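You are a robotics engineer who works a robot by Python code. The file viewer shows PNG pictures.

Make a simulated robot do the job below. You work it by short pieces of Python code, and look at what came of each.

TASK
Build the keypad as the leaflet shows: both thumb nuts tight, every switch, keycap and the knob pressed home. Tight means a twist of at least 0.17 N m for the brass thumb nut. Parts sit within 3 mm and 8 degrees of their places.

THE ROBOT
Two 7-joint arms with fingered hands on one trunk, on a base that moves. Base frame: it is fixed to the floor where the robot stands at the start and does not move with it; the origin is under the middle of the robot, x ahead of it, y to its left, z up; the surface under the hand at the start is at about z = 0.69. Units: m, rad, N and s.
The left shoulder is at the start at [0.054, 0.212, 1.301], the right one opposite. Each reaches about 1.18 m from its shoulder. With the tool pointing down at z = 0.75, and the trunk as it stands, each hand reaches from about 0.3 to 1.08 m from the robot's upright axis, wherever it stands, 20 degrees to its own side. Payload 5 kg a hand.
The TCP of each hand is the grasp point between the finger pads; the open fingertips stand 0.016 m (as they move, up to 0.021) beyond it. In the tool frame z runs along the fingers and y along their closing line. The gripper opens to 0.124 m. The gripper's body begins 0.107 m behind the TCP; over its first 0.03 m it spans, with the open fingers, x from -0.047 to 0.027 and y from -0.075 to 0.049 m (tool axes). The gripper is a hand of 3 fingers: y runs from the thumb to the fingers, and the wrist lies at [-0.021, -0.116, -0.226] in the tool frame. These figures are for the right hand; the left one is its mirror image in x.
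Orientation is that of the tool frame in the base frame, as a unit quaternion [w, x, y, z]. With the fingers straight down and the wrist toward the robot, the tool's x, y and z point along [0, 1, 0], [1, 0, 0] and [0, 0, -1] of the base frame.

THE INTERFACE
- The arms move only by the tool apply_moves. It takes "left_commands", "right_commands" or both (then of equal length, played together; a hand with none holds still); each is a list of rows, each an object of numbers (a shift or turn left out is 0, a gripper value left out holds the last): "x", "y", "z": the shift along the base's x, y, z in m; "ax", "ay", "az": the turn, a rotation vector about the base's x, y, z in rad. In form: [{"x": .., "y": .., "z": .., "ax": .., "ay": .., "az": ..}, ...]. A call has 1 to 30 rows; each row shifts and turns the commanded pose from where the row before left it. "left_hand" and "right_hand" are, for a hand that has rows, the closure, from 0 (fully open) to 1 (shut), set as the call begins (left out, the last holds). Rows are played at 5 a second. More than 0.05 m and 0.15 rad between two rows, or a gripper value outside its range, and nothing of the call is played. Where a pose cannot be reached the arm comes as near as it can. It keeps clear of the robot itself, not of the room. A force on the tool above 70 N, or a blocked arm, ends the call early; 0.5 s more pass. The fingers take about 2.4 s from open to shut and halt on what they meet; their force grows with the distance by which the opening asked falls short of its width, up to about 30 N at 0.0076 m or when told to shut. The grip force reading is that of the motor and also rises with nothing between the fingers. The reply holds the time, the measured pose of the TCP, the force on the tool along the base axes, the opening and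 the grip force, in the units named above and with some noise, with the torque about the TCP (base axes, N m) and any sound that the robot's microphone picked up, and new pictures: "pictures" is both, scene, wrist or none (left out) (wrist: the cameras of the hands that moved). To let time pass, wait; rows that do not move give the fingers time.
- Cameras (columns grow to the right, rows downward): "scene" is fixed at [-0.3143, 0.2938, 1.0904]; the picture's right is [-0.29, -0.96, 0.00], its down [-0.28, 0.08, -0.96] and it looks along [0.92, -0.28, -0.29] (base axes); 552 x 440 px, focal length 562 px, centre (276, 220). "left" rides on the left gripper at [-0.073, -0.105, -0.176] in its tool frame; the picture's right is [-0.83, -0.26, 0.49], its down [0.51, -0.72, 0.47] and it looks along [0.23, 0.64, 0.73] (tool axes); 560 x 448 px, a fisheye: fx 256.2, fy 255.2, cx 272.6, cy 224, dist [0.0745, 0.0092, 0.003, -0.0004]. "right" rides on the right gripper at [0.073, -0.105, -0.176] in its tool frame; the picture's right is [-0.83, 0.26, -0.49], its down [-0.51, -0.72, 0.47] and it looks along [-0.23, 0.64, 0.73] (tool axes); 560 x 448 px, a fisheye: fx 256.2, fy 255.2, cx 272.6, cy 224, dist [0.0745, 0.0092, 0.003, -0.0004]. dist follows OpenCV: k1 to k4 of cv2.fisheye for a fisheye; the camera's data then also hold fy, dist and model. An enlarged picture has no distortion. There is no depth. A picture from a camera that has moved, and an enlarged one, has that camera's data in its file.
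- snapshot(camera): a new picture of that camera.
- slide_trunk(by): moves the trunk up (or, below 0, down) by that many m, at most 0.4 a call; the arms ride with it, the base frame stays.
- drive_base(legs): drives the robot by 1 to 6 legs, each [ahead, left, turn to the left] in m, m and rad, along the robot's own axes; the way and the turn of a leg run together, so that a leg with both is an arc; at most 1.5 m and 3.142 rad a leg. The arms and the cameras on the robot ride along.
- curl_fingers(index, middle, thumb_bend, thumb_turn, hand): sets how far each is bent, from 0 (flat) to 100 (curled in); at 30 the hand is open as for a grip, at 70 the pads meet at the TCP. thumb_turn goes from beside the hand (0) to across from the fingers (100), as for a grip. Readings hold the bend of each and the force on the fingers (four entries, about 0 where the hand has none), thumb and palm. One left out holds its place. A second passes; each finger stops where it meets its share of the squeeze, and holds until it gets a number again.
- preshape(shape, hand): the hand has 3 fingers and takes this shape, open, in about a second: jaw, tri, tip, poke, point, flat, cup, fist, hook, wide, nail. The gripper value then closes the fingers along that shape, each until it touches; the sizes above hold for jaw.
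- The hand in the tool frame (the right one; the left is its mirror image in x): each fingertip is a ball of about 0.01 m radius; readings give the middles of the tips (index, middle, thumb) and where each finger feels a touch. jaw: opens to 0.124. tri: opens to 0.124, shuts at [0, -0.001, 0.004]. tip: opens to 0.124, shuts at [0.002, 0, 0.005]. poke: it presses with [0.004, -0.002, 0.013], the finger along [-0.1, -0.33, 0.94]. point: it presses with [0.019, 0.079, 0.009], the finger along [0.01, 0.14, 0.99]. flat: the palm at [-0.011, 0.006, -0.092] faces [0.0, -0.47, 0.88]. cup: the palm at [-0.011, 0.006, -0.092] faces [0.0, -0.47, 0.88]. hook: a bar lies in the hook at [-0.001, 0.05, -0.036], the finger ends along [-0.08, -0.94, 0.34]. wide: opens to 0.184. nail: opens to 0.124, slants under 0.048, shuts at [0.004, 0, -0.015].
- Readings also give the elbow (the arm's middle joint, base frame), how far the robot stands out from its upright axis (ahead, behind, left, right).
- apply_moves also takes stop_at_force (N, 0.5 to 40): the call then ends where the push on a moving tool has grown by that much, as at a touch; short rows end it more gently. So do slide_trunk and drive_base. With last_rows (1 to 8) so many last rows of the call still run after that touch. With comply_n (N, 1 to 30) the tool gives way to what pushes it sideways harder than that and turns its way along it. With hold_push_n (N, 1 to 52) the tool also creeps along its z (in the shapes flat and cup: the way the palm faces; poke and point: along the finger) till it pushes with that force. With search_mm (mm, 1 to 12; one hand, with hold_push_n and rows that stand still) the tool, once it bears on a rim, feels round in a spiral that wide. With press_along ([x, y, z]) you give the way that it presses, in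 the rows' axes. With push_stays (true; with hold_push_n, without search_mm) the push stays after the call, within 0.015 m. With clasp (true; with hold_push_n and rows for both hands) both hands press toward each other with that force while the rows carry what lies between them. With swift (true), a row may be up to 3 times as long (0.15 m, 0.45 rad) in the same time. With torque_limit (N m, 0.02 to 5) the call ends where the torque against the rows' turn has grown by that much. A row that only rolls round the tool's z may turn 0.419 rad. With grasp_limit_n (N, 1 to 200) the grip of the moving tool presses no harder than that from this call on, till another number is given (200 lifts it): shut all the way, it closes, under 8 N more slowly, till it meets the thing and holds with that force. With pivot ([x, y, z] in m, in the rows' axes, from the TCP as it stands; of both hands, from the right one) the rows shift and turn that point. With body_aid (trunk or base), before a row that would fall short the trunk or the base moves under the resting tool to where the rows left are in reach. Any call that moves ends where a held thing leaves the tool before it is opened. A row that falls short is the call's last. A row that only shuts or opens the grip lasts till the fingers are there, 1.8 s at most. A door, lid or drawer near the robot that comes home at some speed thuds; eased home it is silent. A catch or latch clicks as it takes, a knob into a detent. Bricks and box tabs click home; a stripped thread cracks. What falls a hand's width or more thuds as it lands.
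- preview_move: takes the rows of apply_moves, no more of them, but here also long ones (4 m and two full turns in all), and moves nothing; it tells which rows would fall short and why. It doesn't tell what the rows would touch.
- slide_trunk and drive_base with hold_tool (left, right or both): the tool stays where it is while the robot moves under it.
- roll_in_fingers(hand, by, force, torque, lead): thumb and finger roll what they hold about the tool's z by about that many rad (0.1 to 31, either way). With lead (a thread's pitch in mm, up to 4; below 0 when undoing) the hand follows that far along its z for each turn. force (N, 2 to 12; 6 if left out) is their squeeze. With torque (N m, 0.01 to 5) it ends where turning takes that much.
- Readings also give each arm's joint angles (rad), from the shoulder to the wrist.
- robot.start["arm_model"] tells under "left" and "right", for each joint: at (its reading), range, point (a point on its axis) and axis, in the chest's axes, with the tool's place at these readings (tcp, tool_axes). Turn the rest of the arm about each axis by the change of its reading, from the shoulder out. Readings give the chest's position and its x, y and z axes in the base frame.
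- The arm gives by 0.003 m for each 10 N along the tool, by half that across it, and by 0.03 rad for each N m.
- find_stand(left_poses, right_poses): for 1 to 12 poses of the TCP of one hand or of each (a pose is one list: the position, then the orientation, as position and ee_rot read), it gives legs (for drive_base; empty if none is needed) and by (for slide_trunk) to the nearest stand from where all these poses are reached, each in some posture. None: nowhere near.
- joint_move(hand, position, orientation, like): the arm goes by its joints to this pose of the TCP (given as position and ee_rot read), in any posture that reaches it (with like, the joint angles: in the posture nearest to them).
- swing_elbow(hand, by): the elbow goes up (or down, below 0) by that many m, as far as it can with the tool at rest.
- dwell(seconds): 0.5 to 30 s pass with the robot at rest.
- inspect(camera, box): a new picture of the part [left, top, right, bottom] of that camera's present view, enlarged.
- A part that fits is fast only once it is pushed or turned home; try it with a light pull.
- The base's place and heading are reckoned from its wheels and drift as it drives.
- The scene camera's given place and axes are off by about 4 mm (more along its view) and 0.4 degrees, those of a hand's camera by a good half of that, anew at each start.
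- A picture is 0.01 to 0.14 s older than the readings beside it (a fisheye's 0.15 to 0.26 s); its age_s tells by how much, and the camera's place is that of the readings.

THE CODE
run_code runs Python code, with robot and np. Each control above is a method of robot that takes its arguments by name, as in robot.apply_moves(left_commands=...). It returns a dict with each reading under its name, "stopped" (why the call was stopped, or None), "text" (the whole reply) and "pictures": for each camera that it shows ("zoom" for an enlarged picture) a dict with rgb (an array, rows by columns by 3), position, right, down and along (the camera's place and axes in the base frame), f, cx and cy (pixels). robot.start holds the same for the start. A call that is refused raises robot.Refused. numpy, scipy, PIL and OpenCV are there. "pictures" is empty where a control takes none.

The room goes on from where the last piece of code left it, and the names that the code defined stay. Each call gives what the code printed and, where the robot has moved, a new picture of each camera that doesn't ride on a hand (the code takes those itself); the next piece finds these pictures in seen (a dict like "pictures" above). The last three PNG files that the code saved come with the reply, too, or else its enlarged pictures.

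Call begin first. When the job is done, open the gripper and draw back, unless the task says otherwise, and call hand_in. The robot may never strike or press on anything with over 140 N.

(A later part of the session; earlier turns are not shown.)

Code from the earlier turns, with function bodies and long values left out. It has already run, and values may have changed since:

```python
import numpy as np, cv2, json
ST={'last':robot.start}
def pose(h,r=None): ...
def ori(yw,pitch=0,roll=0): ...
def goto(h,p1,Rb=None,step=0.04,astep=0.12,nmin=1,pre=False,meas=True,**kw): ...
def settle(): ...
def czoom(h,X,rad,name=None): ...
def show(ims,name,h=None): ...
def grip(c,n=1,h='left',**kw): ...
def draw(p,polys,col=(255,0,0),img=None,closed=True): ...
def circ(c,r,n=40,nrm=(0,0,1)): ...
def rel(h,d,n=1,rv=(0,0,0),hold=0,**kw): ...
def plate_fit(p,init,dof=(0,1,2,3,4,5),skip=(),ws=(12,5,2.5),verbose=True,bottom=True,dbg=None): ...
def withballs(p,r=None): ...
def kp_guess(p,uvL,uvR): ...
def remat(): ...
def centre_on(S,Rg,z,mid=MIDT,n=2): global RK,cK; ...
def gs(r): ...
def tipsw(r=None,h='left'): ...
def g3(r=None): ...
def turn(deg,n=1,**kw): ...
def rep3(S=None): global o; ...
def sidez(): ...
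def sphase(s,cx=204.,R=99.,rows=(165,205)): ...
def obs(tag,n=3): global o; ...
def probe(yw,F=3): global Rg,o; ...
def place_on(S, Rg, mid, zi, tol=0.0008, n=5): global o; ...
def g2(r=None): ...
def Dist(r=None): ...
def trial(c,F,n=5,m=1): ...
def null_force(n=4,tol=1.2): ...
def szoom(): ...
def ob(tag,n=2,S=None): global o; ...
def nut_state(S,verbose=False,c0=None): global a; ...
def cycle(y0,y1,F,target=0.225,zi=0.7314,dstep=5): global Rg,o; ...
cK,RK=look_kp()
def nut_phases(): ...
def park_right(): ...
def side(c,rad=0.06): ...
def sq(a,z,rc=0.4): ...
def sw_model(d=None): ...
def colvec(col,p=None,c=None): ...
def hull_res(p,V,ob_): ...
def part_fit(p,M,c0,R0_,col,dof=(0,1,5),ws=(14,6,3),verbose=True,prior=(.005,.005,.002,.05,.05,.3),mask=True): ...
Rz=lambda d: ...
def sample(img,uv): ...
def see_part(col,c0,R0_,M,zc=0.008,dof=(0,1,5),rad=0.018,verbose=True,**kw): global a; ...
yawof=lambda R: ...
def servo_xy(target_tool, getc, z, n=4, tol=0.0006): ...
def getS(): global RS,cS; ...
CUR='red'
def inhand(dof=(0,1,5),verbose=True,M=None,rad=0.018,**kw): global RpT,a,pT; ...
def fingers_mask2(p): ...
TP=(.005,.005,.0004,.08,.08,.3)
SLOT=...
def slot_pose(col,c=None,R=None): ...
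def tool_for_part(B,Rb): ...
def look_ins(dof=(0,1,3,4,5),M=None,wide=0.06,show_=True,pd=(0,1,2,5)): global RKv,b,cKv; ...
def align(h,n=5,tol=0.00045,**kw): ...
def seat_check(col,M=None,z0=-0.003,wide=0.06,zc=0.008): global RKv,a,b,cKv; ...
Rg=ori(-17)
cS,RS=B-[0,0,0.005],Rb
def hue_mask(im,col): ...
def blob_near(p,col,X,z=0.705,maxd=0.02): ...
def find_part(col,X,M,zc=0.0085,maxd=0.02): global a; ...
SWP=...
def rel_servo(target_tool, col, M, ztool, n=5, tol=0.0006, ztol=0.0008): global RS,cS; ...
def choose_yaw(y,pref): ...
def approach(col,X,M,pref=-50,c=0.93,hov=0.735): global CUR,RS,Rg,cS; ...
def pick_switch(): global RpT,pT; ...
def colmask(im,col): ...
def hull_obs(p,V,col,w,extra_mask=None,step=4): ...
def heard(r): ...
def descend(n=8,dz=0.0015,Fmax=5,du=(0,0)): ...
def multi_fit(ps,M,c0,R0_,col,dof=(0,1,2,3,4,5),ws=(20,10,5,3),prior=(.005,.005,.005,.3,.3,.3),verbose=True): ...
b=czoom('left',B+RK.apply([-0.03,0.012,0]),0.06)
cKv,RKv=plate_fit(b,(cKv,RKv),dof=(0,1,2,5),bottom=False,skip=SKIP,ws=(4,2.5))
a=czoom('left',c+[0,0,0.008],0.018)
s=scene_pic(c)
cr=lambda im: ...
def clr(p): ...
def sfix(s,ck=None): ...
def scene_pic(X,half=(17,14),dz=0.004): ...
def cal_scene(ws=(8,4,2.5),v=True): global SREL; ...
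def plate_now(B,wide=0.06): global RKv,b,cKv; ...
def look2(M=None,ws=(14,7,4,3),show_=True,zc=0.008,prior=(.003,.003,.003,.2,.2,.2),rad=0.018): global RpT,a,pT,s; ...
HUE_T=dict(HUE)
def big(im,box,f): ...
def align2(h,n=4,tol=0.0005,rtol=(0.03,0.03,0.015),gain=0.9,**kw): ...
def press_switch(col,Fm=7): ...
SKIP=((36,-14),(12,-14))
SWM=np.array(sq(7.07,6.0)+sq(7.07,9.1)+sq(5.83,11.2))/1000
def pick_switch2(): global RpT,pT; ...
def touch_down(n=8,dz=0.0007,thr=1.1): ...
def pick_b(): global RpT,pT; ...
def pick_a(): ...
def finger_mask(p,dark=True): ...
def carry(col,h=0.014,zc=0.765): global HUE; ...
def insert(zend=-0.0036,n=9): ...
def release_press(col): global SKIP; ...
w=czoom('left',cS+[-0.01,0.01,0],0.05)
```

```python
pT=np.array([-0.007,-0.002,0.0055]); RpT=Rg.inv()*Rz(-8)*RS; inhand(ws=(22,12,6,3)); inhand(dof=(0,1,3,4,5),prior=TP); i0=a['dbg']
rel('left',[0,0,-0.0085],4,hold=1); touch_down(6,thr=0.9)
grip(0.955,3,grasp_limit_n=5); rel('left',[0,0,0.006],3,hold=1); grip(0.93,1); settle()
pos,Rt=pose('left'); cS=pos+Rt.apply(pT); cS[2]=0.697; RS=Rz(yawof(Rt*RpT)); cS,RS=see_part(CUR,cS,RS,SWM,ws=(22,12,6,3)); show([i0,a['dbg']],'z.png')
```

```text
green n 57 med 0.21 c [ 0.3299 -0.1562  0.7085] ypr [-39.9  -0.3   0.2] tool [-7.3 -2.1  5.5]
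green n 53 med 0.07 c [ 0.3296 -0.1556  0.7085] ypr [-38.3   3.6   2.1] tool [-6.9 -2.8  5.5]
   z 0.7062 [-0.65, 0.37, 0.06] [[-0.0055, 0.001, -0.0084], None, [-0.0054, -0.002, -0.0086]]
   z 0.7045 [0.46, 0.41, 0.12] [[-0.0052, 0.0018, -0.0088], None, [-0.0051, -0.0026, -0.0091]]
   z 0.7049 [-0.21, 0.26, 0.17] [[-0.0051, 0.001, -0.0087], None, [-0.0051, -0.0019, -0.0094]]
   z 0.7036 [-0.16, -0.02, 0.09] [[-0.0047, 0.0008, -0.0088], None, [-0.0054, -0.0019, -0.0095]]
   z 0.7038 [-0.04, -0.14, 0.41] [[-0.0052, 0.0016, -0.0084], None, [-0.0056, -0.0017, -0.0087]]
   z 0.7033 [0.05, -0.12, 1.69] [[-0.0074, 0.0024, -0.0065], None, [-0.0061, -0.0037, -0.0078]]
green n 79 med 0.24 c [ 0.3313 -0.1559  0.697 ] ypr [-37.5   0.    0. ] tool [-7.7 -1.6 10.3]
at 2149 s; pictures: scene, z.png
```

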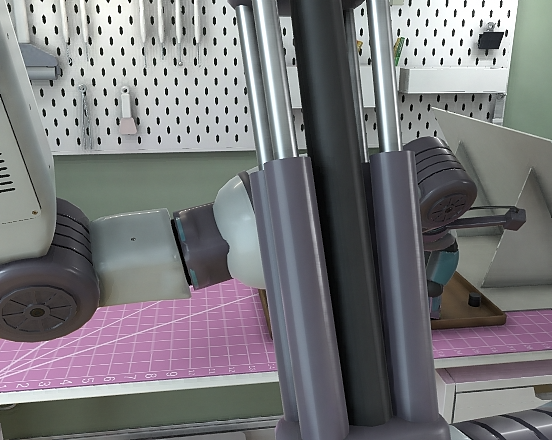

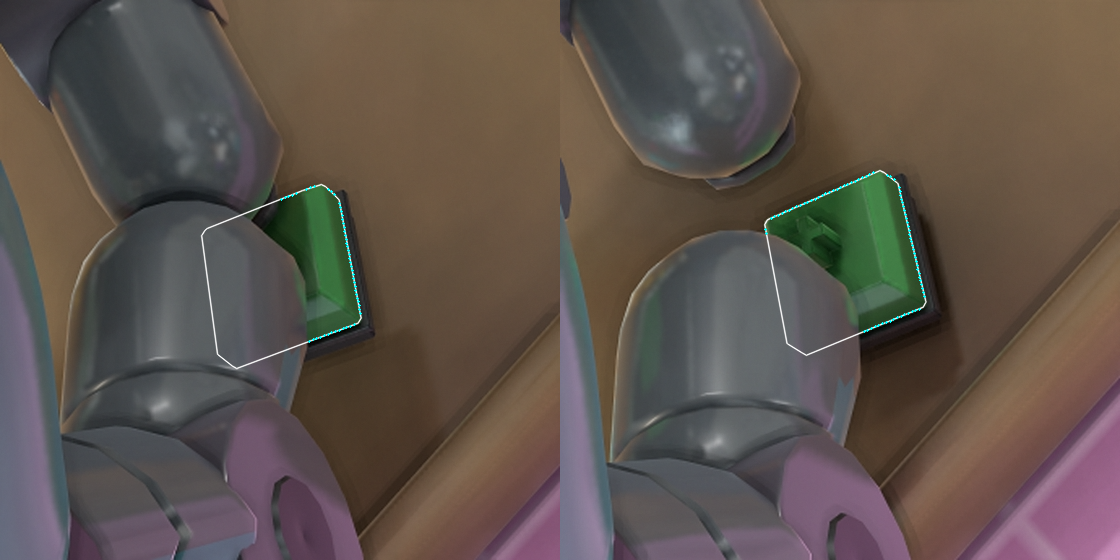

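```python
STEMP=np.array([-0.0041,-0.0010]); Rg=ori(yawof(RS)+6)
def pick_b():
    global pT,RpT
    touch_down(7,thr=0.8); settle(); c_,R_=see_part(CUR,cS,RS,SWM,ws=(8,5,3)); i1=a['dbg']
    r=grip(1.0,5,grasp_limit_n=5); print(*g2(),r.get('left_touch'))
    r=rel('left',[0,0,0.005],2,hold=1); print(*g2(),r.get('left_touch'))
    pT=np.array([-0.0048,-0.0018,0.0058]); RpT=ori(0).inv()*Rz(-7); inhand(ws=(22,12,6,3)); inhand(dof=(0,1,3,4,5),prior=TP); p1=pT.copy(); i2=a['dbg']
    r=rel('left',[0,0,0.008],2,hold=1); inhand(dof=(0,1,3,4,5),prior=TP); print('moved in hand',((pT-p1)*1000).round(2),'D %.1f'%(Dist()*1000)); show([i1,i2,a['dbg']],'z.png')
t=cS-Rg.apply([*STEMP,0]); t[2]=0.7085; goto('left',t,Rg,step=0.004)
rel_servo(STEMP,CUR,SWM,0.0115,n=2); grip(0.972,2,grasp_limit_n=5); print(*g2()); e=rel_servo(STEMP,CUR,SWM,0.0075,n=4); pick_b()
```

```text
e [-0.8 -1.4 -0.6] n 66 med 0.22 yaw -37.4 [0.27, -0.22, 0.15]
  e [-0.5 -0.5 -0.7] n 68 med 0.24 yaw -37.4 [0.27, -0.36, -0.14]
D 23.5 x [-6.4, -3.2] z [722.8, 725.6] ff 0.0 0.1 gf 0.0 F [0.6, 0.1, -0.9] [0.13, -0.07, -0.01] Tz -0.02
  e [-0.5 -0.5  3.4] n 58 med 0.24 yaw -37.5 [-0.06, -0.16, -0.02]
  e [ 1.4  0.5 -0. ] n 45 med 0.15 yaw -37.6 [-0.02, -0.33, -0.12]
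  e [ 0.  -0.3  0.8] n 54 med 0.23 yaw -37.5 [-0.13, -0.1, 0.21]
  e [-0.8  0.2  0.2] n 59 med 0.22 yaw -37.5 [0.14, -0.01, -0.02]
   z 0.7048 [0.09, -0.1, -0.26] None
   z 0.7036 [0.41, 0.06, 0.33] None
   z 0.7036 [-0.03, -0.04, 0.1] None
   z 0.7030 [-0.43, -0.06, 0.22] None
   z 0.7015 [-0.29, 0.01, 1.11] [None, None, [0.0009, -0.0039, -0.0052]]
green n 56 med 0.22 c [ 0.3308 -0.1558  0.697 ] ypr [-37.8   0.    0. ] tool [-4.9 -2.4  5.2]
D 19.3 x [-7.6, -3.2] z [717.1, 718.4] ff 4.1 3.5 gf 5.4 F [0.4, 0.9, 3.4] [0.04, 0.4, 2.85] Tz -0.01 [[-0.0069, 0.0025, -0.007], None, [-0.0061, -0.0027, -0.0084]]
D 18.0 x [-6.7, -3.2] z [720.9, 722.2] ff 1.8 1.8 gf 2.8 F [-0.8, -0.3, 0.2] None Tz -0.03 [[-0.0039, 0.0008, -0.0076], None, [-0.0047, -0.0031, -0.008]]
green n 46 med 0.19 c [ 0.3301 -0.1558  0.6997] ypr [-40.6   0.    0. ] tool [-5.6 -1.7  5.8]
green n 45 med 0.06 c [ 0.3296 -0.1556  0.6997] ypr [-39.3   3.3  -0.6] tool [-5.6 -2.2  5.8]
green n 44 med 0.05 c [ 0.3299 -0.1557  0.7069] ypr [-39.2   2.9  -0.8] tool [-5.7 -2.5  5.8]
moved in hand [-0.04 -0.23  0.  ] D 18.0
at 2163 s; pictures: scene, z.png
```

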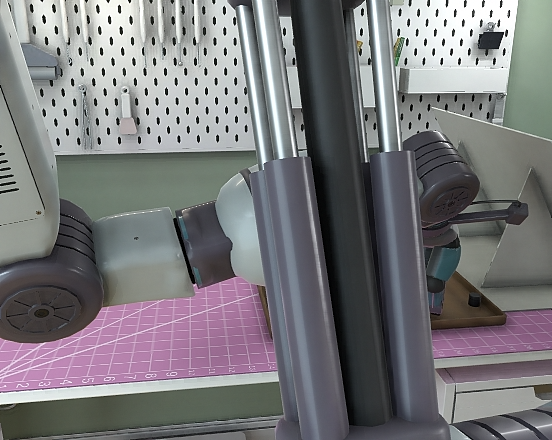

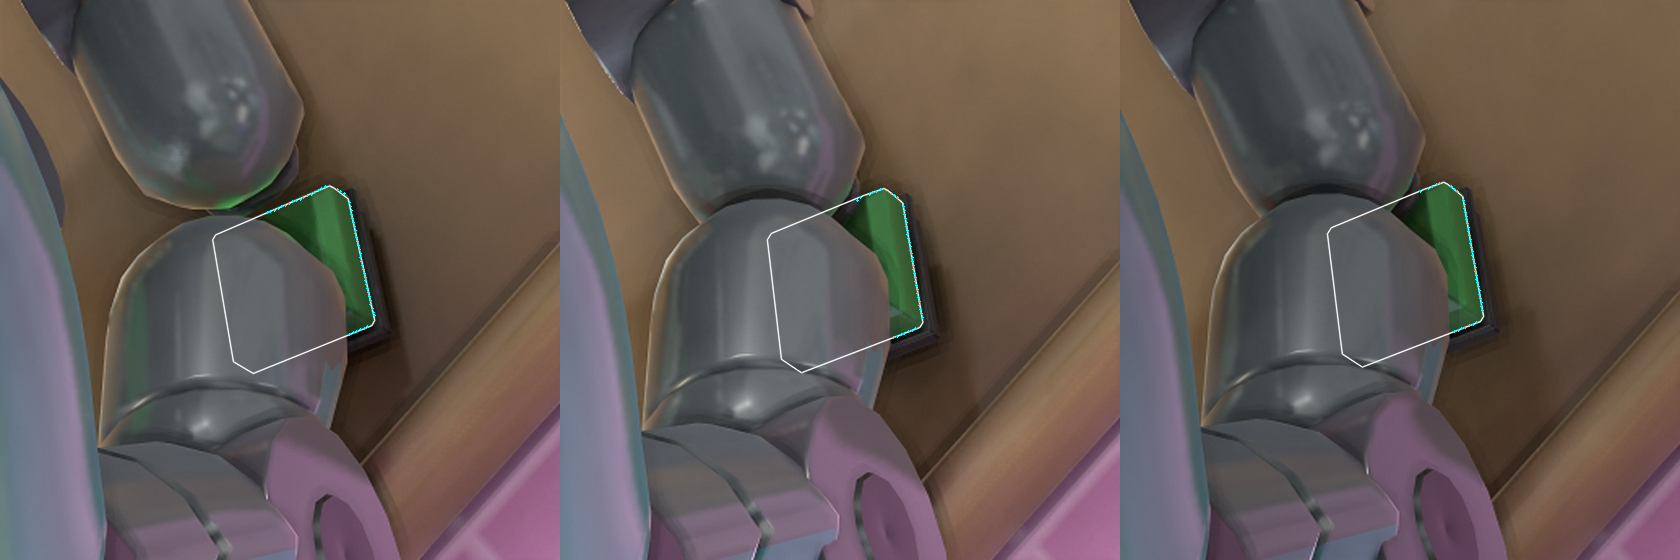

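```python
carry('green',h=0.012,zc=0.748); d=align2(0.0035,n=5)
```

```text
hand ypr [-9.2 -3.   0.4]
D 18.0 x [-6.7, -3.2] z [764.2, 764.7] ff 1.7 1.7 gf 3.2 F [-0.2, 0.3, 0.1] None Tz 0.01 [0.2668, 0.7042, 0.9954]
green n 42 med 0.12 c [0.63   0.2949 0.7425] ypr [-14.4   4.2   0.4] tool [-5.6 -3.2  5.8]
green uvz [ 1.71 -2.66 11.87] rot [-2.6 -4.8 -1.9] n 43 35 med 0.24 0.20 pT [-5.7 -1.9  6.4] kp [0.6474 0.3039 0.7181] 73.26 F [-0.36, -0.06, 0.3] D 18.0
green uvz [ 1.42 -2.35 11.75] rot [-4.2 -4.  -1.7] n 43 35 med 0.23 0.35 pT [-6.  -2.1  6.4] kp [0.6474 0.304  0.7182] 73.26 F [-0.14, -0.16, -0.35] D 18.0
green uvz [ 1.49 -2.37 11.81] rot [-3.5 -4.1 -1.6] n 42 36 med 0.21 0.45 pT [-5.9 -2.2  6.3] kp [0.6474 0.304  0.7183] 73.26 F [-0.3, -0.27, 0.23] D 18.0
green uvz [0.81 0.15 4.34] rot [ 3.2 -1.4 -0.3] n 43 25 med 0.24 0.22 pT [-5.3 -1.7  6.6] kp [0.6479 0.3033 0.7176] 73.22 F [0.12, -0.16, -0.13] D 18.0
green uvz [-0.63 -0.06  3.58] rot [-1.6 -0.8 -0.2] n 44 32 med 0.02 0.06 pT [-5.7 -2.1  6.3] kp [0.6483 0.3042 0.717 ] 73.40 F [-0.45, -0.04, -0.04] D 18.0
green uvz [-0.69 -0.21  3.63] rot [-1.5 -1.3 -0.3] n 45 30 med 0.20 0.23 pT [-5.6 -2.   6.3] kp [0.6484 0.3042 0.717 ] 73.40 F [0.02, 0.25, -0.17] D 18.0
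green uvz [ 0.26 -0.23  3.65] rot [-1.9 -1.5 -0.5] n 44 29 med 0.04 0.23 pT [-5.7 -1.9  6.3] kp [0.6475 0.304  0.7181] 73.39 F [0.1, 0.32, -0.44] D 18.0
at 2178 s; pictures: scene, z.png
```

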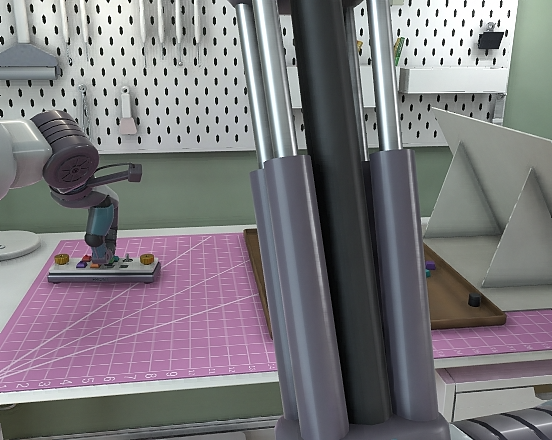

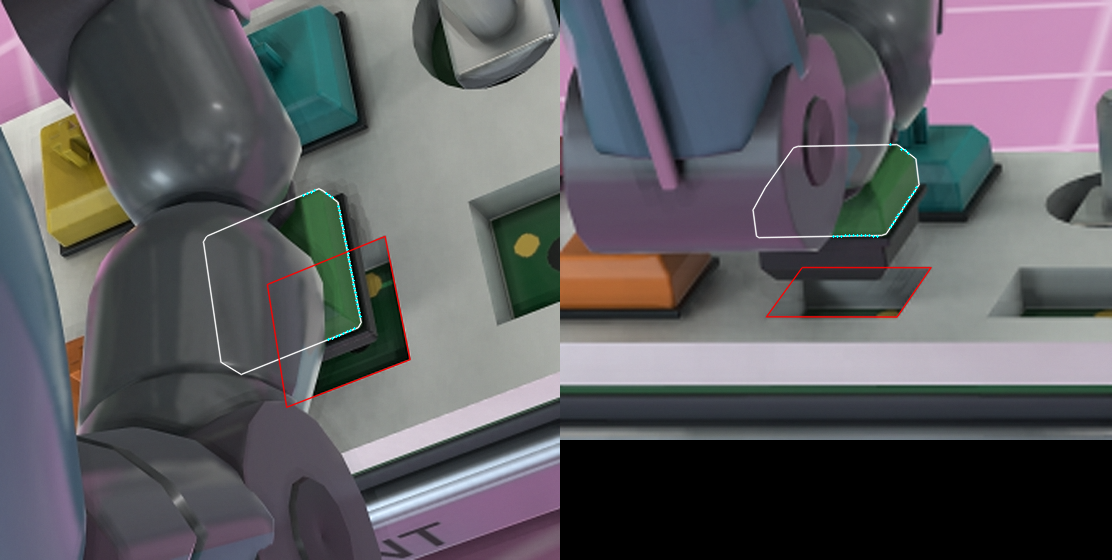

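```python
ok=insert(zend=-0.003); print(ok)
if ok: release_press('green')
```

```text
green uvz [ 0.27 -0.25  3.72] rot [-1.6 -1.8 -0.6] n 44 28 med 0.21 0.16 pT [-5.7 -1.9  6.2] kp [0.6475 0.304  0.7181] 73.39 F [0.29, -0.1, 0.27] D 18.0
    [0.1, 0.4, -0.3] 
green uvz [ 0.21 -0.21  1.55] rot [-2.  -1.5 -0.5] n 45 31 med 0.19 0.24 pT [-5.7 -1.9  6.4] kp [0.648  0.3032 0.7177] 73.38 F [0.05, 0.12, -0.37] D 18.0
    [0.4, -0.2, 0.8] 
green uvz [0.35 0.88 0.57] rot [-1.4 -1.3 -0.5] n 45 30 med 0.24 0.12 pT [-5.6 -1.9  6.3] kp [0.648  0.3035 0.7182] 73.40 F [0.28, -0.09, -0.04] D 18.0
    [-0.3, -0.4, -0.2] 
green uvz [ 0.27 -0.13 -0.47] rot [-1.7 -1.  -0.4] n 45 33 med 0.07 0.21 pT [-5.7 -2.   6.3] kp [0.6468 0.3042 0.7181] 73.42 F [-0.11, -0.11, -0.42] D 18.0
    [-0.4, 0.8, 0.5] 
green uvz [-0.13  0.75 -2.47] rot [ 1.4  1.9 -5.5] n 18 2 med 0.13 1.74 pT [-6.2 -3.1  7.1] kp [0.6474 0.304  0.7177] 73.40 F [0.3, 0.2, 0.38] D 18.0
False
at 2182 s; pictures: scene, z.png
```

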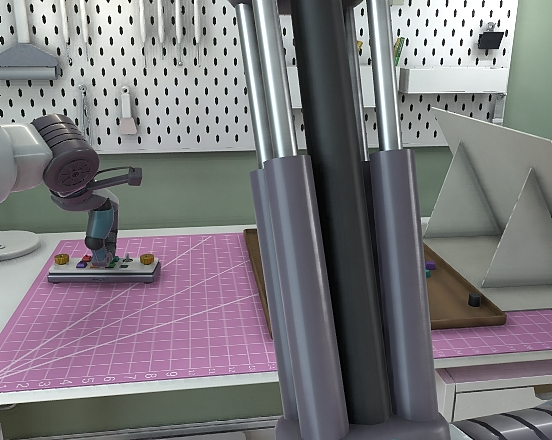

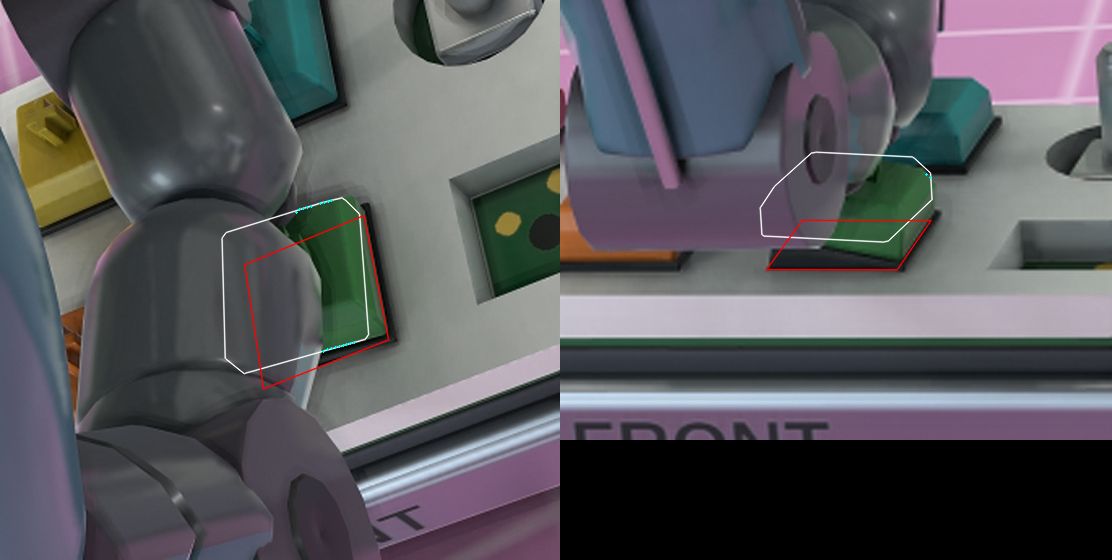

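```python
release_press('green')
```

```text
D 25.2 x [-6.2, -2.8] z [749.0, 748.9] ff 0.0 0.1 gf 0.0 F [0.4, -0.3, 0.1] None Tz -0.04
settled z -5.10 [-0.7  0.   0. ] 83
off [-1.2 -0.2]
z 0.7224 D 17.1 F [0.09, -0.08, 0.24] ff 0.1 0.0 
z 0.7223 D 17.1 F [0.2, -0.3, 0.5] ff 0.0 0.0 
z 0.7223 D 17.1 F [0.17, -0.66, 2.16] ff 0.0 0.0 
  ! heard: snap
z 0.7221 D 17.1 F [0.86, -1.11, 4.5] ff 0.1 0.0 heard: snap
z 0.7221 D 17.1 F [1.63, -0.73, 4.31] ff 5.1 0.0 
snap True
green z only -4.92 (med 0.24) free: [-0.27  0.32 -4.25] [-0.3 -0.   0.1] n 117 med 0.03
at 2194 s; pictures: scene, z.png
```

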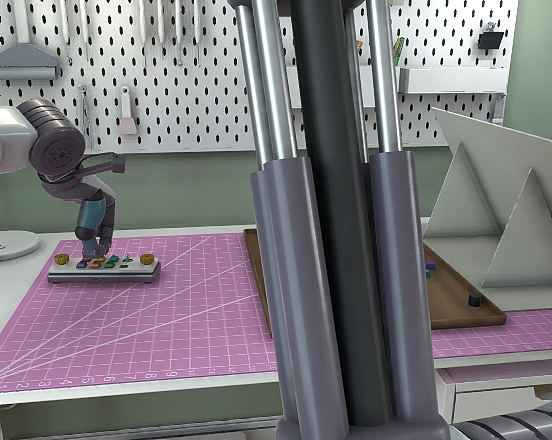

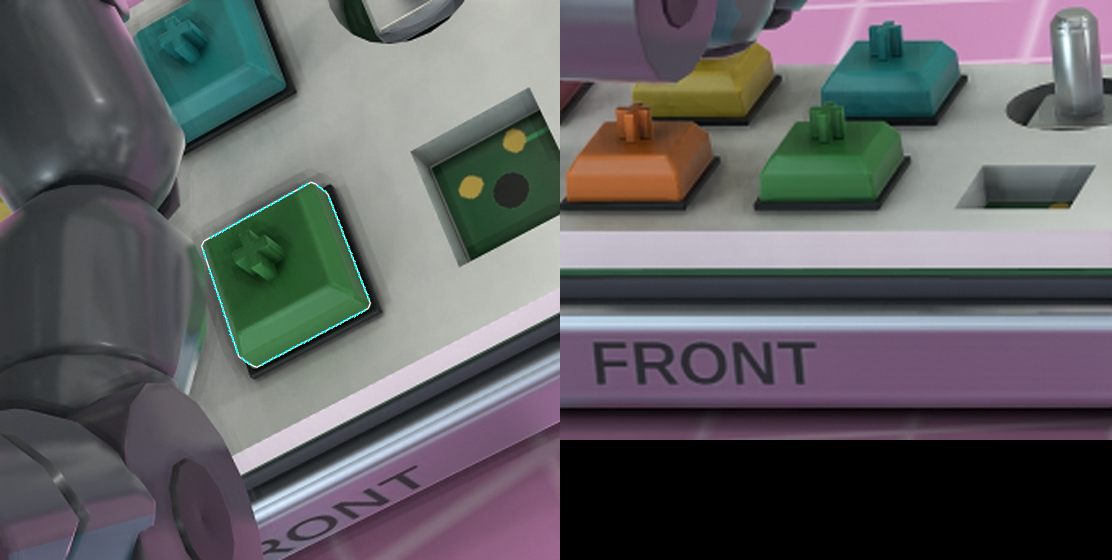

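```python
HUE=HUE_T
print(approach('blue',np.array(SWP['blue'])-[0.004,0],SWM,pref=-35)); print(cS,yawof(RS),ST['last']['left_elbow']); w=czoom('left',cS,0.07); show([a['dbg'],w],'z.png')
```

```text
blue n 111 med 0.25 c [0.4543 0.0064 0.697 ] ypr [83.1  0.   0. ] tool [-18.4  -0.9  37. ]
True
[0.4543 0.0064 0.697 ] -6.915809466155366 [0.3112, 0.5427, 0.9171]
at 2200 s; pictures: scene, z.png
```

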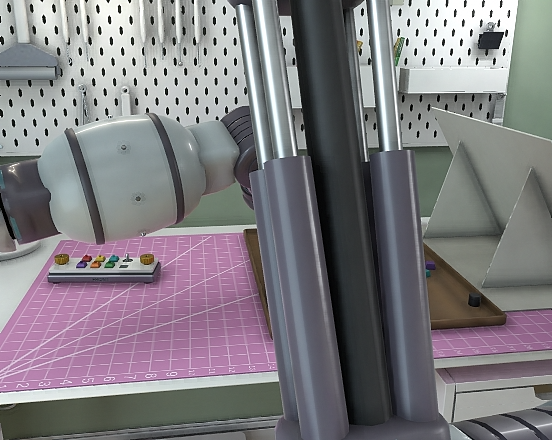

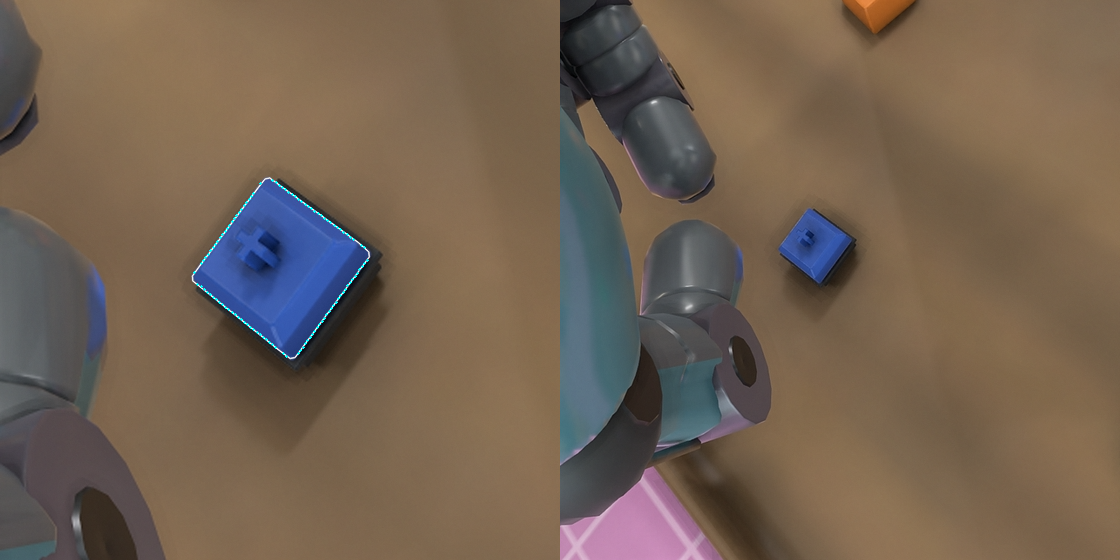

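```python
Rg=ori(yawof(RS)+4); pick_a(); pick_b()
```

```text
e [-2.1 -1.6  2.3] n 72 med 0.23 yaw -6.7 [-0.33, -0.15, 0.37]
  e [-0.2 -1.2  0.1] n 62 med 0.20 yaw -6.8 [0.16, -0.14, 0.28]
D 24.9 x [-6.3, -3.1] z [723.2, 724.7] ff 0.0 0.0 gf 0.1 F [0.0, 0.2, -1.0] [0.04, -0.03, 0.07] Tz -0.01
  e [ 0.9 -0.8  4.4] n 52 med 0.03 yaw -6.9 [0.18, 0.09, -0.08]
  e [ 0.1 -0.6  1.1] n 51 med 0.05 yaw -7.0 [-0.37, -0.1, 0.32]
  e [-1.1  0.2  0.2] n 59 med 0.02 yaw -7.0 [-0.5, 0.12, 0.06]
  e [-0.1 -0.3 -1. ] n 51 med 0.08 yaw -6.9 [0.19, 0.29, -0.13]
   z 0.7033 [-0.18, 0.11, 0.0] None
   z 0.7027 [0.03, 0.21, 0.33] None
   z 0.7027 [-0.14, -0.19, -0.03] None
   z 0.7030 [0.25, -0.62, 0.97] [[-0.0041, 0.0047, -0.0063], None, [0.0023, -0.0048, -0.0065]]
blue n 51 med 0.17 c [0.4537 0.0063 0.697 ] ypr [-7.3  0.   0. ] tool [-3.7 -0.8  5.9]
D 20.9 x [-6.1, -3.2] z [717.6, 720.1] ff 2.5 2.0 gf 5.1 F [-0.1, 0.9, 1.2] [-0.11, -0.13, 1.06] Tz 0.04 [[-0.0031, 0.0035, -0.0072], None, [-0.0039, -0.0018, -0.0081]]
D 19.1 x [-6.1, -3.3] z [722.6, 724.2] ff 0.9 0.9 gf 2.7 F [0.4, 0.7, 0.0] None Tz -0.01 [[-0.0023, 0.0013, -0.0107], None, [-0.0029, -0.001, -0.0101]]
blue n 43 med 0.03 c [0.4537 0.0055 0.7013] ypr [-10.5  -0.2  -0.1] tool [-4.5 -0.5  5.8]
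blue n 43 med 0.01 c [0.4536 0.0055 0.7013] ypr [-10.3   0.3  -0.1] tool [-4.5 -0.6  5.8]
blue n 43 med 0.04 c [0.4536 0.0049 0.7096] ypr [-10.3   0.4  -0.8] tool [-4.6 -0.7  5.8]
moved in hand [-0.11 -0.1   0.  ] D 19.1
at 2216 s; pictures: scene, z.png
```

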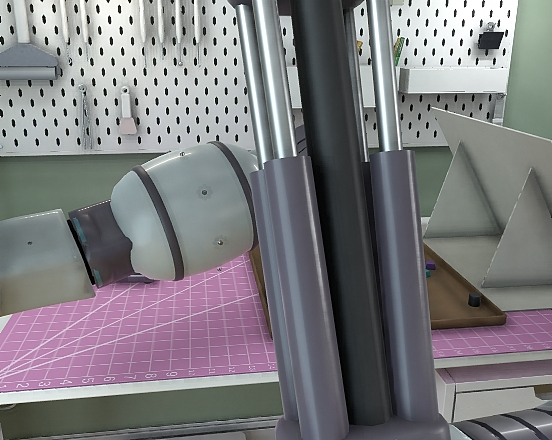

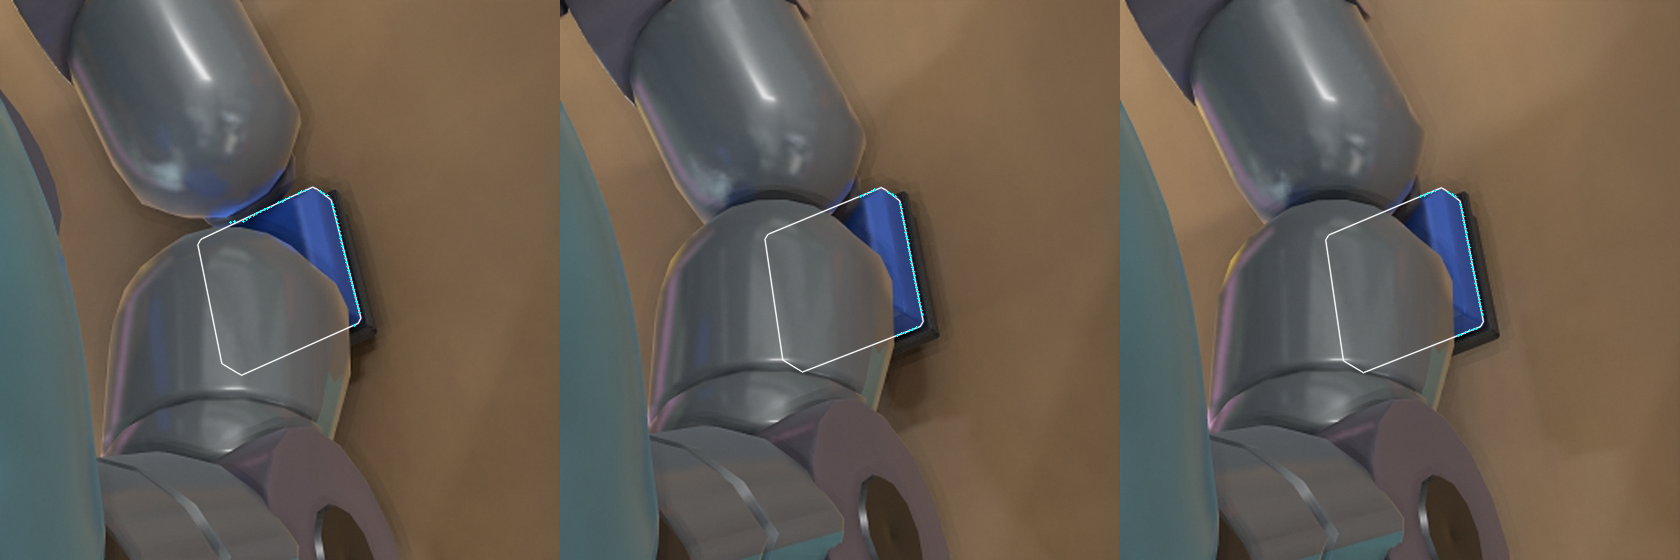

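```python
carry('blue',h=0.012,zc=0.75)
def kp_overlay(p):
    polys=[[cKv+RKv.apply([u/1e3+a_*0.0071,v/1e3+b_*0.0071,0]) for a_,b_ in[(1,1),(1,-1),(-1,-1),(-1,1)]] for u,v in SLOT.values()]
    polys+=[[cKv+RKv.apply([a_*0.088,b_*0.028,0]) for a_,b_ in[(1,1),(1,-1),(-1,-1),(-1,1)]],circ(cKv+RKv.apply([-0.036,-0.014,0]),0.009)]
    return draw(p,polys)
plate_fit(b,(cKv,RKv),dof=(0,1,2,5),bottom=False,skip=SKIP,ws=(4,2.5),dbg='y.png'); show([kp_overlay(b)],'x.png')
```

```text
hand ypr [-9.5 -0.7  0.5]
D 19.1 x [-6.1, -3.3] z [765.1, 766.5] ff 0.8 0.0 gf 2.8 F [0.3, -0.8, -0.8] None Tz -0.03 [0.2714, 0.6881, 0.9772]
blue n 43 med 0.02 c [0.6243 0.2747 0.7434] ypr [-17.   -0.1   0.4] tool [-4.6 -0.7  5.8]
blue uvz [ 0.7  -0.1  12.89] rot [ 2.4 -1.1 -0.3] n 46 31 med 0.06 0.25 pT [-4.1 -0.2  6.2] kp [0.648  0.3046 0.7175] 73.20 F [0.09, -0.25, -0.08] D 19.1
blue uvz [ 0.85 -0.26 12.86] rot [ 2.8 -1.4 -0.5] n 46 32 med 0.23 0.29 pT [-4.1 -0.2  6.1] kp [0.6479 0.3046 0.7175] 73.20 F [-0.04, -0.22, -0.3] D 19.1
plate n 33 med 0.13 c [0.6479 0.3046 0.7175] ypr [73.21  0.    0.  ]
at 2223 s; pictures: scene, z.png, y.png, x.png
```

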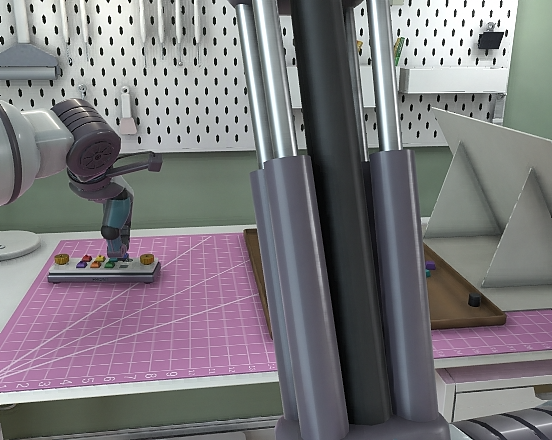

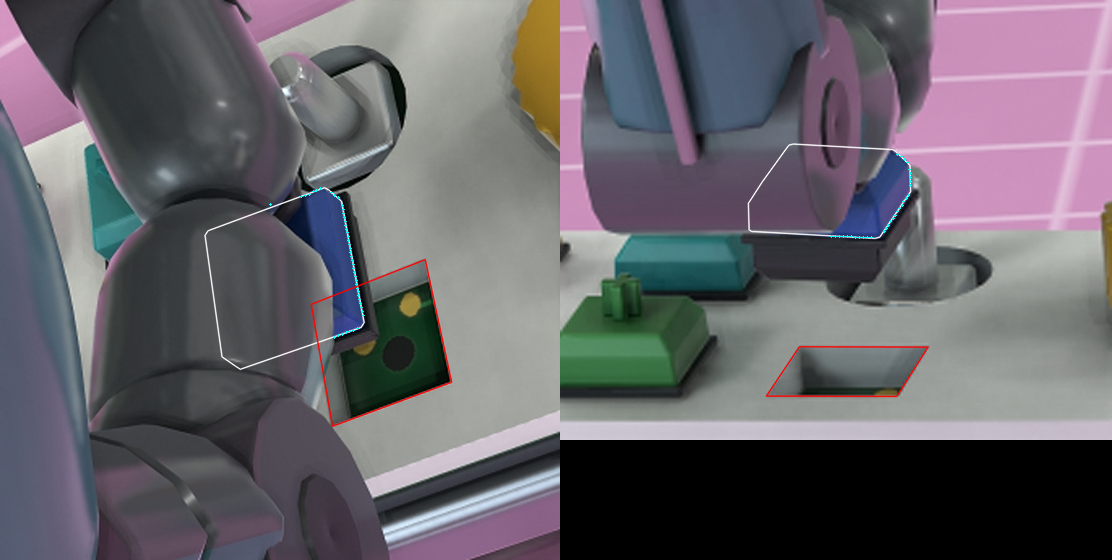

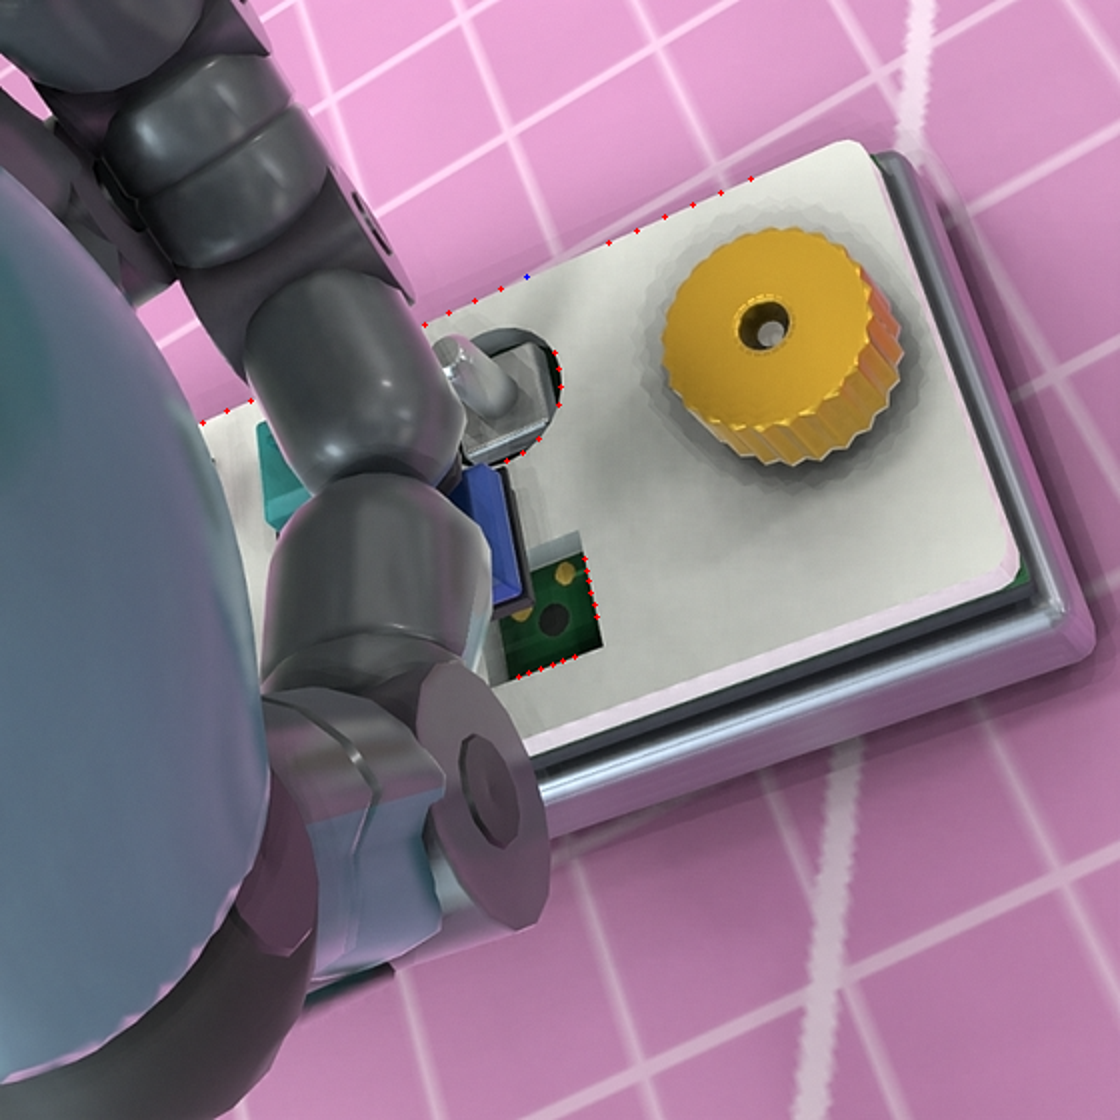

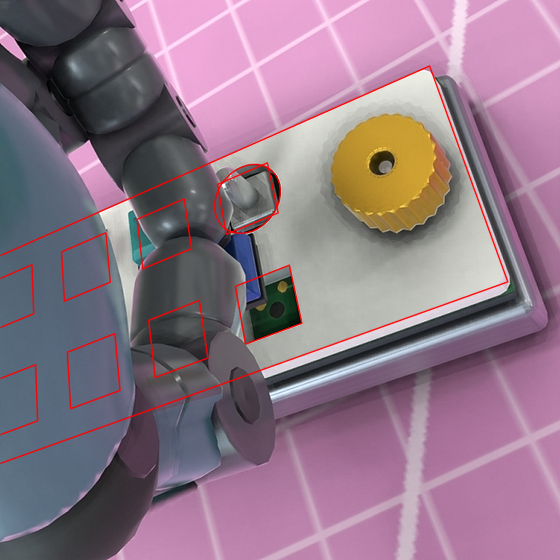

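```python
SK_ALL=tuple(v for k,v in SLOT.items() if k!='knob')
plate_fit(b,(cKv,RKv),dof=(0,1,2,5),bottom=True,skip=SK_ALL,ws=(4,2.5),dbg='y.png')
plate_fit(b,(cKv,RKv),dof=(0,1,2,5),bottom=True,skip=SKIP,ws=(4,2.5))
plate_fit(b,(cKv,RKv),dof=(0,1,2,5),bottom=False,skip=SK_ALL,ws=(4,2.5))
```

```text
plate n 73 med 0.05 c [0.648  0.3046 0.7174] ypr [73.19  0.    0.  ]
plate n 91 med 0.06 c [0.6479 0.3046 0.7174] ypr [73.19  0.    0.  ]
plate n 21 med 0.03 c [0.6472 0.3044 0.7183] ypr [73.26  0.    0.  ]
at 2223 s; pictures: y.png
```

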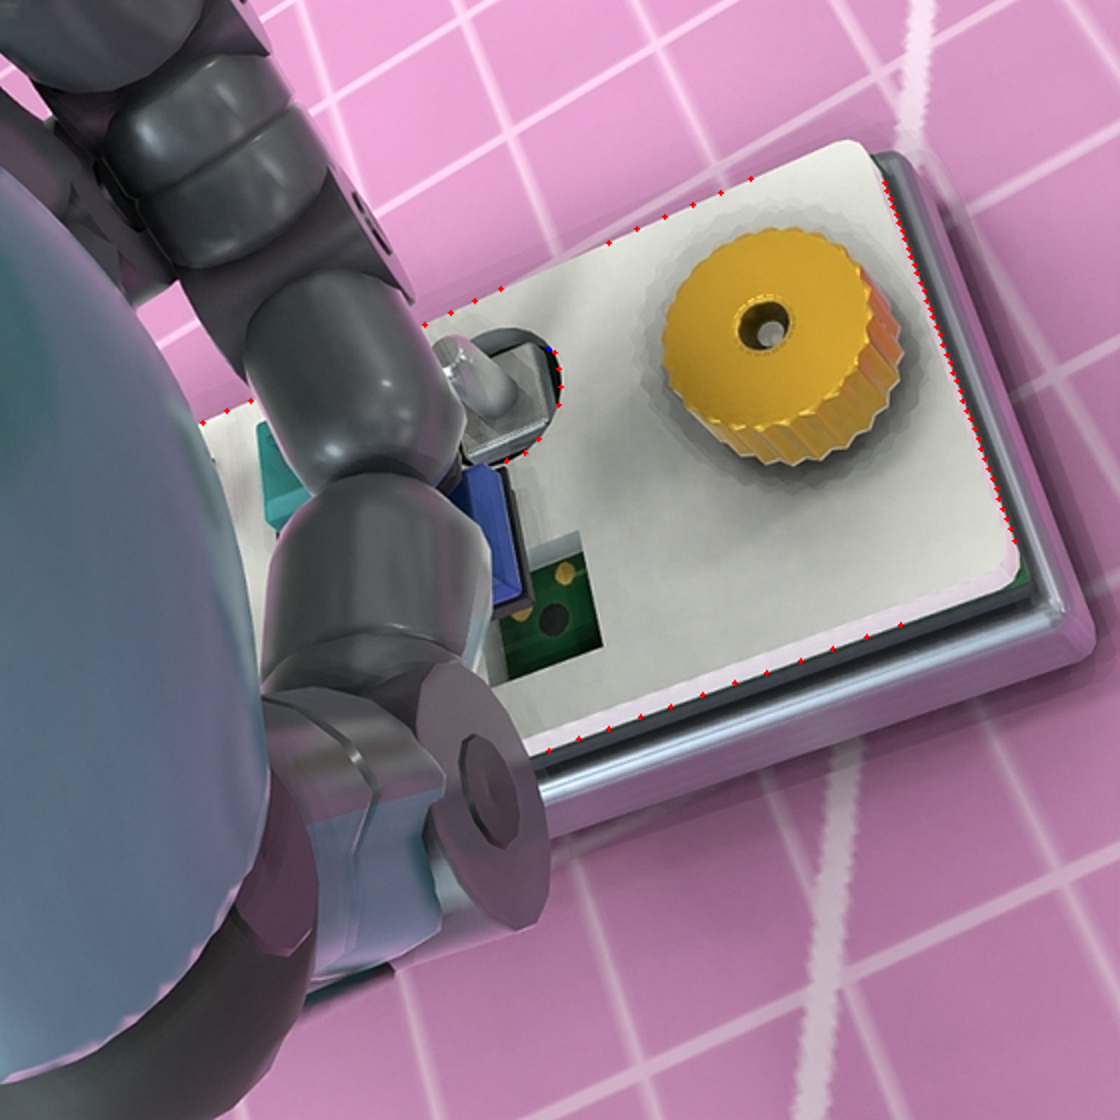

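```python
def plate_now(B=None,v=False):
    global b,cKv,RKv
    u=SLOT[CUR][0]/1e3; wide=max(0.06,(u+0.088)/2+0.018)
    b=czoom('left',cK+RK.apply([min(u-0.005,(u-0.088)/2+0.008),0.003,0]),wide); cKv,RKv=plate_fit(b,(cK,RK),dof=(0,1,5),bottom=True,skip=SKIP,verbose=False,ws=(12,7,4))
    cKv,RKv=plate_fit(b,(cKv,RKv),dof=(0,1,2,5),bottom=True,skip=SKIP,verbose=v,ws=(4,2.5))
cK=np.array([0.6477,0.3040,0.7179]); RK=Rz(73.24)
SKIP=SK_ALL
d=align2(0.0035,n=5)
if np.abs(d).max()<0.0012:
    ok=insert(zend=-0.003); print(ok)
```

```text
blue uvz [ 0.85 -0.1  12.98] rot [ 3.1 -1.4 -0.5] n 46 31 med 0.22 0.33 pT [-4.  -0.1  6.2] kp [0.6481 0.3046 0.7174] 73.19 F [-0.12, 0.0, -0.42] D 19.1
blue uvz [ 0.47 -1.4   3.96] rot [-0.3 -1.8 -0.8] n 46 33 med 0.22 0.41 pT [-4.1 -0.1  6.3] kp [0.6475 0.3038 0.7173] 73.31 F [-0.03, 0.19, 0.15] D 19.1
blue uvz [0.09 0.72 2.98] rot [-0.6  0.  -0.8] n 44 48 med 0.18 0.19 pT [-4.1 -0.1  6.3] kp [0.6475 0.3038 0.7173] 73.27 F [-0.38, 0.01, -0.38] D 18.0
blue uvz [ 0.2  -0.57  2.97] rot [-0.5  0.1 -0.8] n 44 50 med 0.15 0.24 pT [-4.1 -0.1  6.2] kp [0.6475 0.3043 0.7172] 73.27 F [0.39, 0.22, 0.35] D 18.0
blue uvz [ 0.27 -0.61  2.49] rot [-0.4 -0.4 -0.8] n 44 51 med 0.21 0.06 pT [-4.  -0.   6.7] kp [0.6476 0.3044 0.7171] 73.27 F [-0.42, -0.19, 0.1] D 18.0
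blue uvz [ 0.28 -0.63  2.52] rot [-0.3 -0.6 -0.7] n 44 51 med 0.15 0.12 pT [-4.  -0.   6.7] kp [0.6476 0.3044 0.7172] 73.27 F [0.17, 0.38, 0.13] D 18.0
    [-0.5, 0.1, -0.1] 
blue uvz [0.31 0.34 1.49] rot [ 0.2 -0.4 -0.7] n 45 51 med 0.23 0.25 pT [-4.  -0.1  6.6] kp [0.6478 0.3034 0.7173] 73.26 F [-0.04, 0.05, -0.62] D 18.0
    [0.0, -0.6, -0.2] 
blue uvz [0.43 0.22 0.18] rot [-0.2 -0.7 -0.7] n 45 51 med 0.20 0.20 pT [-4.  -0.1  6.6] kp [0.6478 0.3043 0.7169] 73.25 F [-0.12, -0.05, 0.25] D 18.0
    [0.7, 0.2, 0.5] 
blue uvz [-0.66  0.37 -0.79] rot [-0.2 -0.3 -0.6] n 44 50 med 0.22 0.21 pT [-4.1 -0.2  6.6] kp [0.6474 0.3049 0.7178] 73.27 F [-0.11, 0.0, -0.35] D 18.0
    [1.2, 0.7, 0.0] 
blue uvz [ 0.18 -0.02 -3.3 ] rot [ 7.6 -0.4 -0.1] n 57 58 med 0.19 0.23 pT [-4.  -0.8  8.1] kp [0.6474 0.3042 0.7175] 73.28 F [0.3, 0.14, 0.36] D 18.0
True
at 2233 s; pictures: scene, z.png
```

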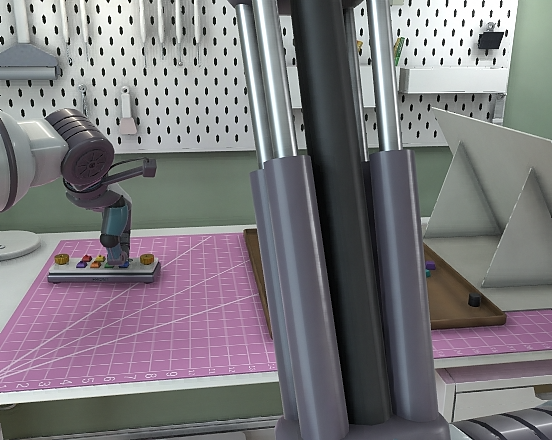

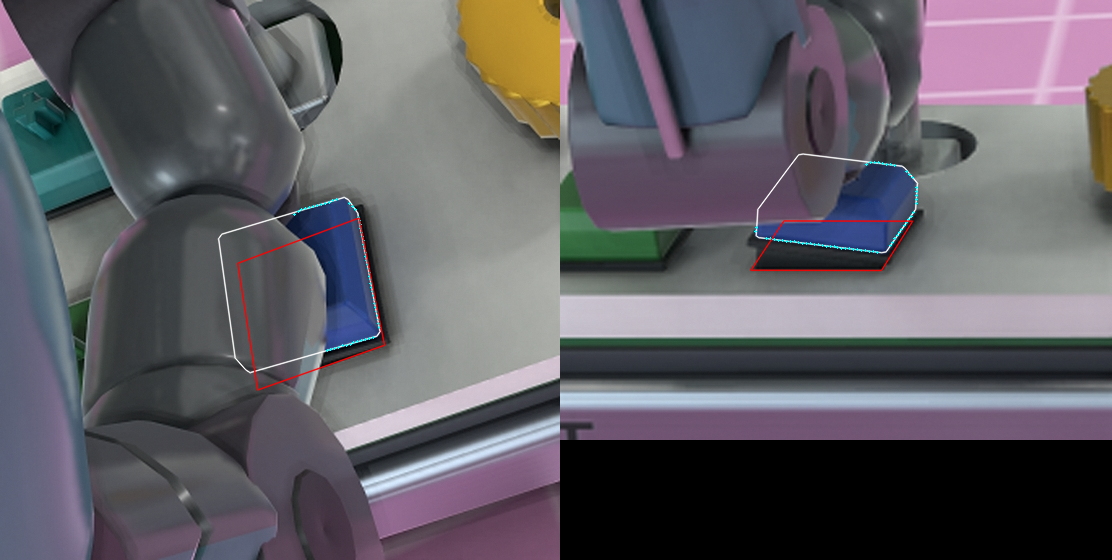

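```python
def seat_check(col,M=None,z0=-0.005,zc=0.008):
    global a,s
    settle(); plate_now(); B,Rb=slot_pose(col,cKv,RKv); M=SWM if M is None else M
    a=czoom('left',B+[0,0,zc+z0],0.022); withballs(a); s=scene_pic(B+[0,0,z0],dz=zc)
    c,R=multi_fit([a,s],M,B+[0,0,z0],Rb,col,dof=(2,),ws=(25,10,4),verbose=False,prior=(1,1,.01,1,1,1)); z1=c[2]-B[2]
    c,R=multi_fit([a,s],M,c,R,col,ws=(6,4,3),verbose=False,prior=(.001,.001,.002,.1,.1,.1))
    print(col,'z only %.2f'%(z1*1000),'free:',(RKv.inv().apply(c-B)*1000).round(2),np.degrees((R*Rb.inv()).as_rotvec()).round(1),'n',a['n'],s['n'],'med %.2f %.2f'%(a['med'],s['med']))
    show([a['dbg'],s['dbg']],'z.png'); return c-B,R*Rb.inv()
release_press('blue')
```

```text
D 27.1 x [-6.4, -2.5] z [748.8, 750.4] ff 0.0 0.1 gf 0.1 F [0.1, -0.5, 0.8] None Tz -0.01
settled z -4.95 [-0.7  0.   0. ] 83
off [0.6 0.8]
z 0.7222 D 16.1 F [-0.23, 0.13, -0.47] ff 0.0 0.0 
z 0.7222 D 16.9 F [0.75, -0.26, 1.48] ff 1.9 0.1 
z 0.7221 D 16.4 F [0.66, 0.19, 4.98] ff 2.8 0.1 
z 0.7219 D 16.4 F [-0.21, 0.53, 5.2] ff 4.6 0.0 
z 0.7219 D 16.4 F [0.99, 0.5, 7.36] ff 6.6 0.0 
snap False
blue z only -5.01 free: [ 0.17  0.1  -4.86] [-0.4 -0.6 -0. ] n 119 83 med 0.27 0.28
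at 2245 s; pictures: scene, z.png
```

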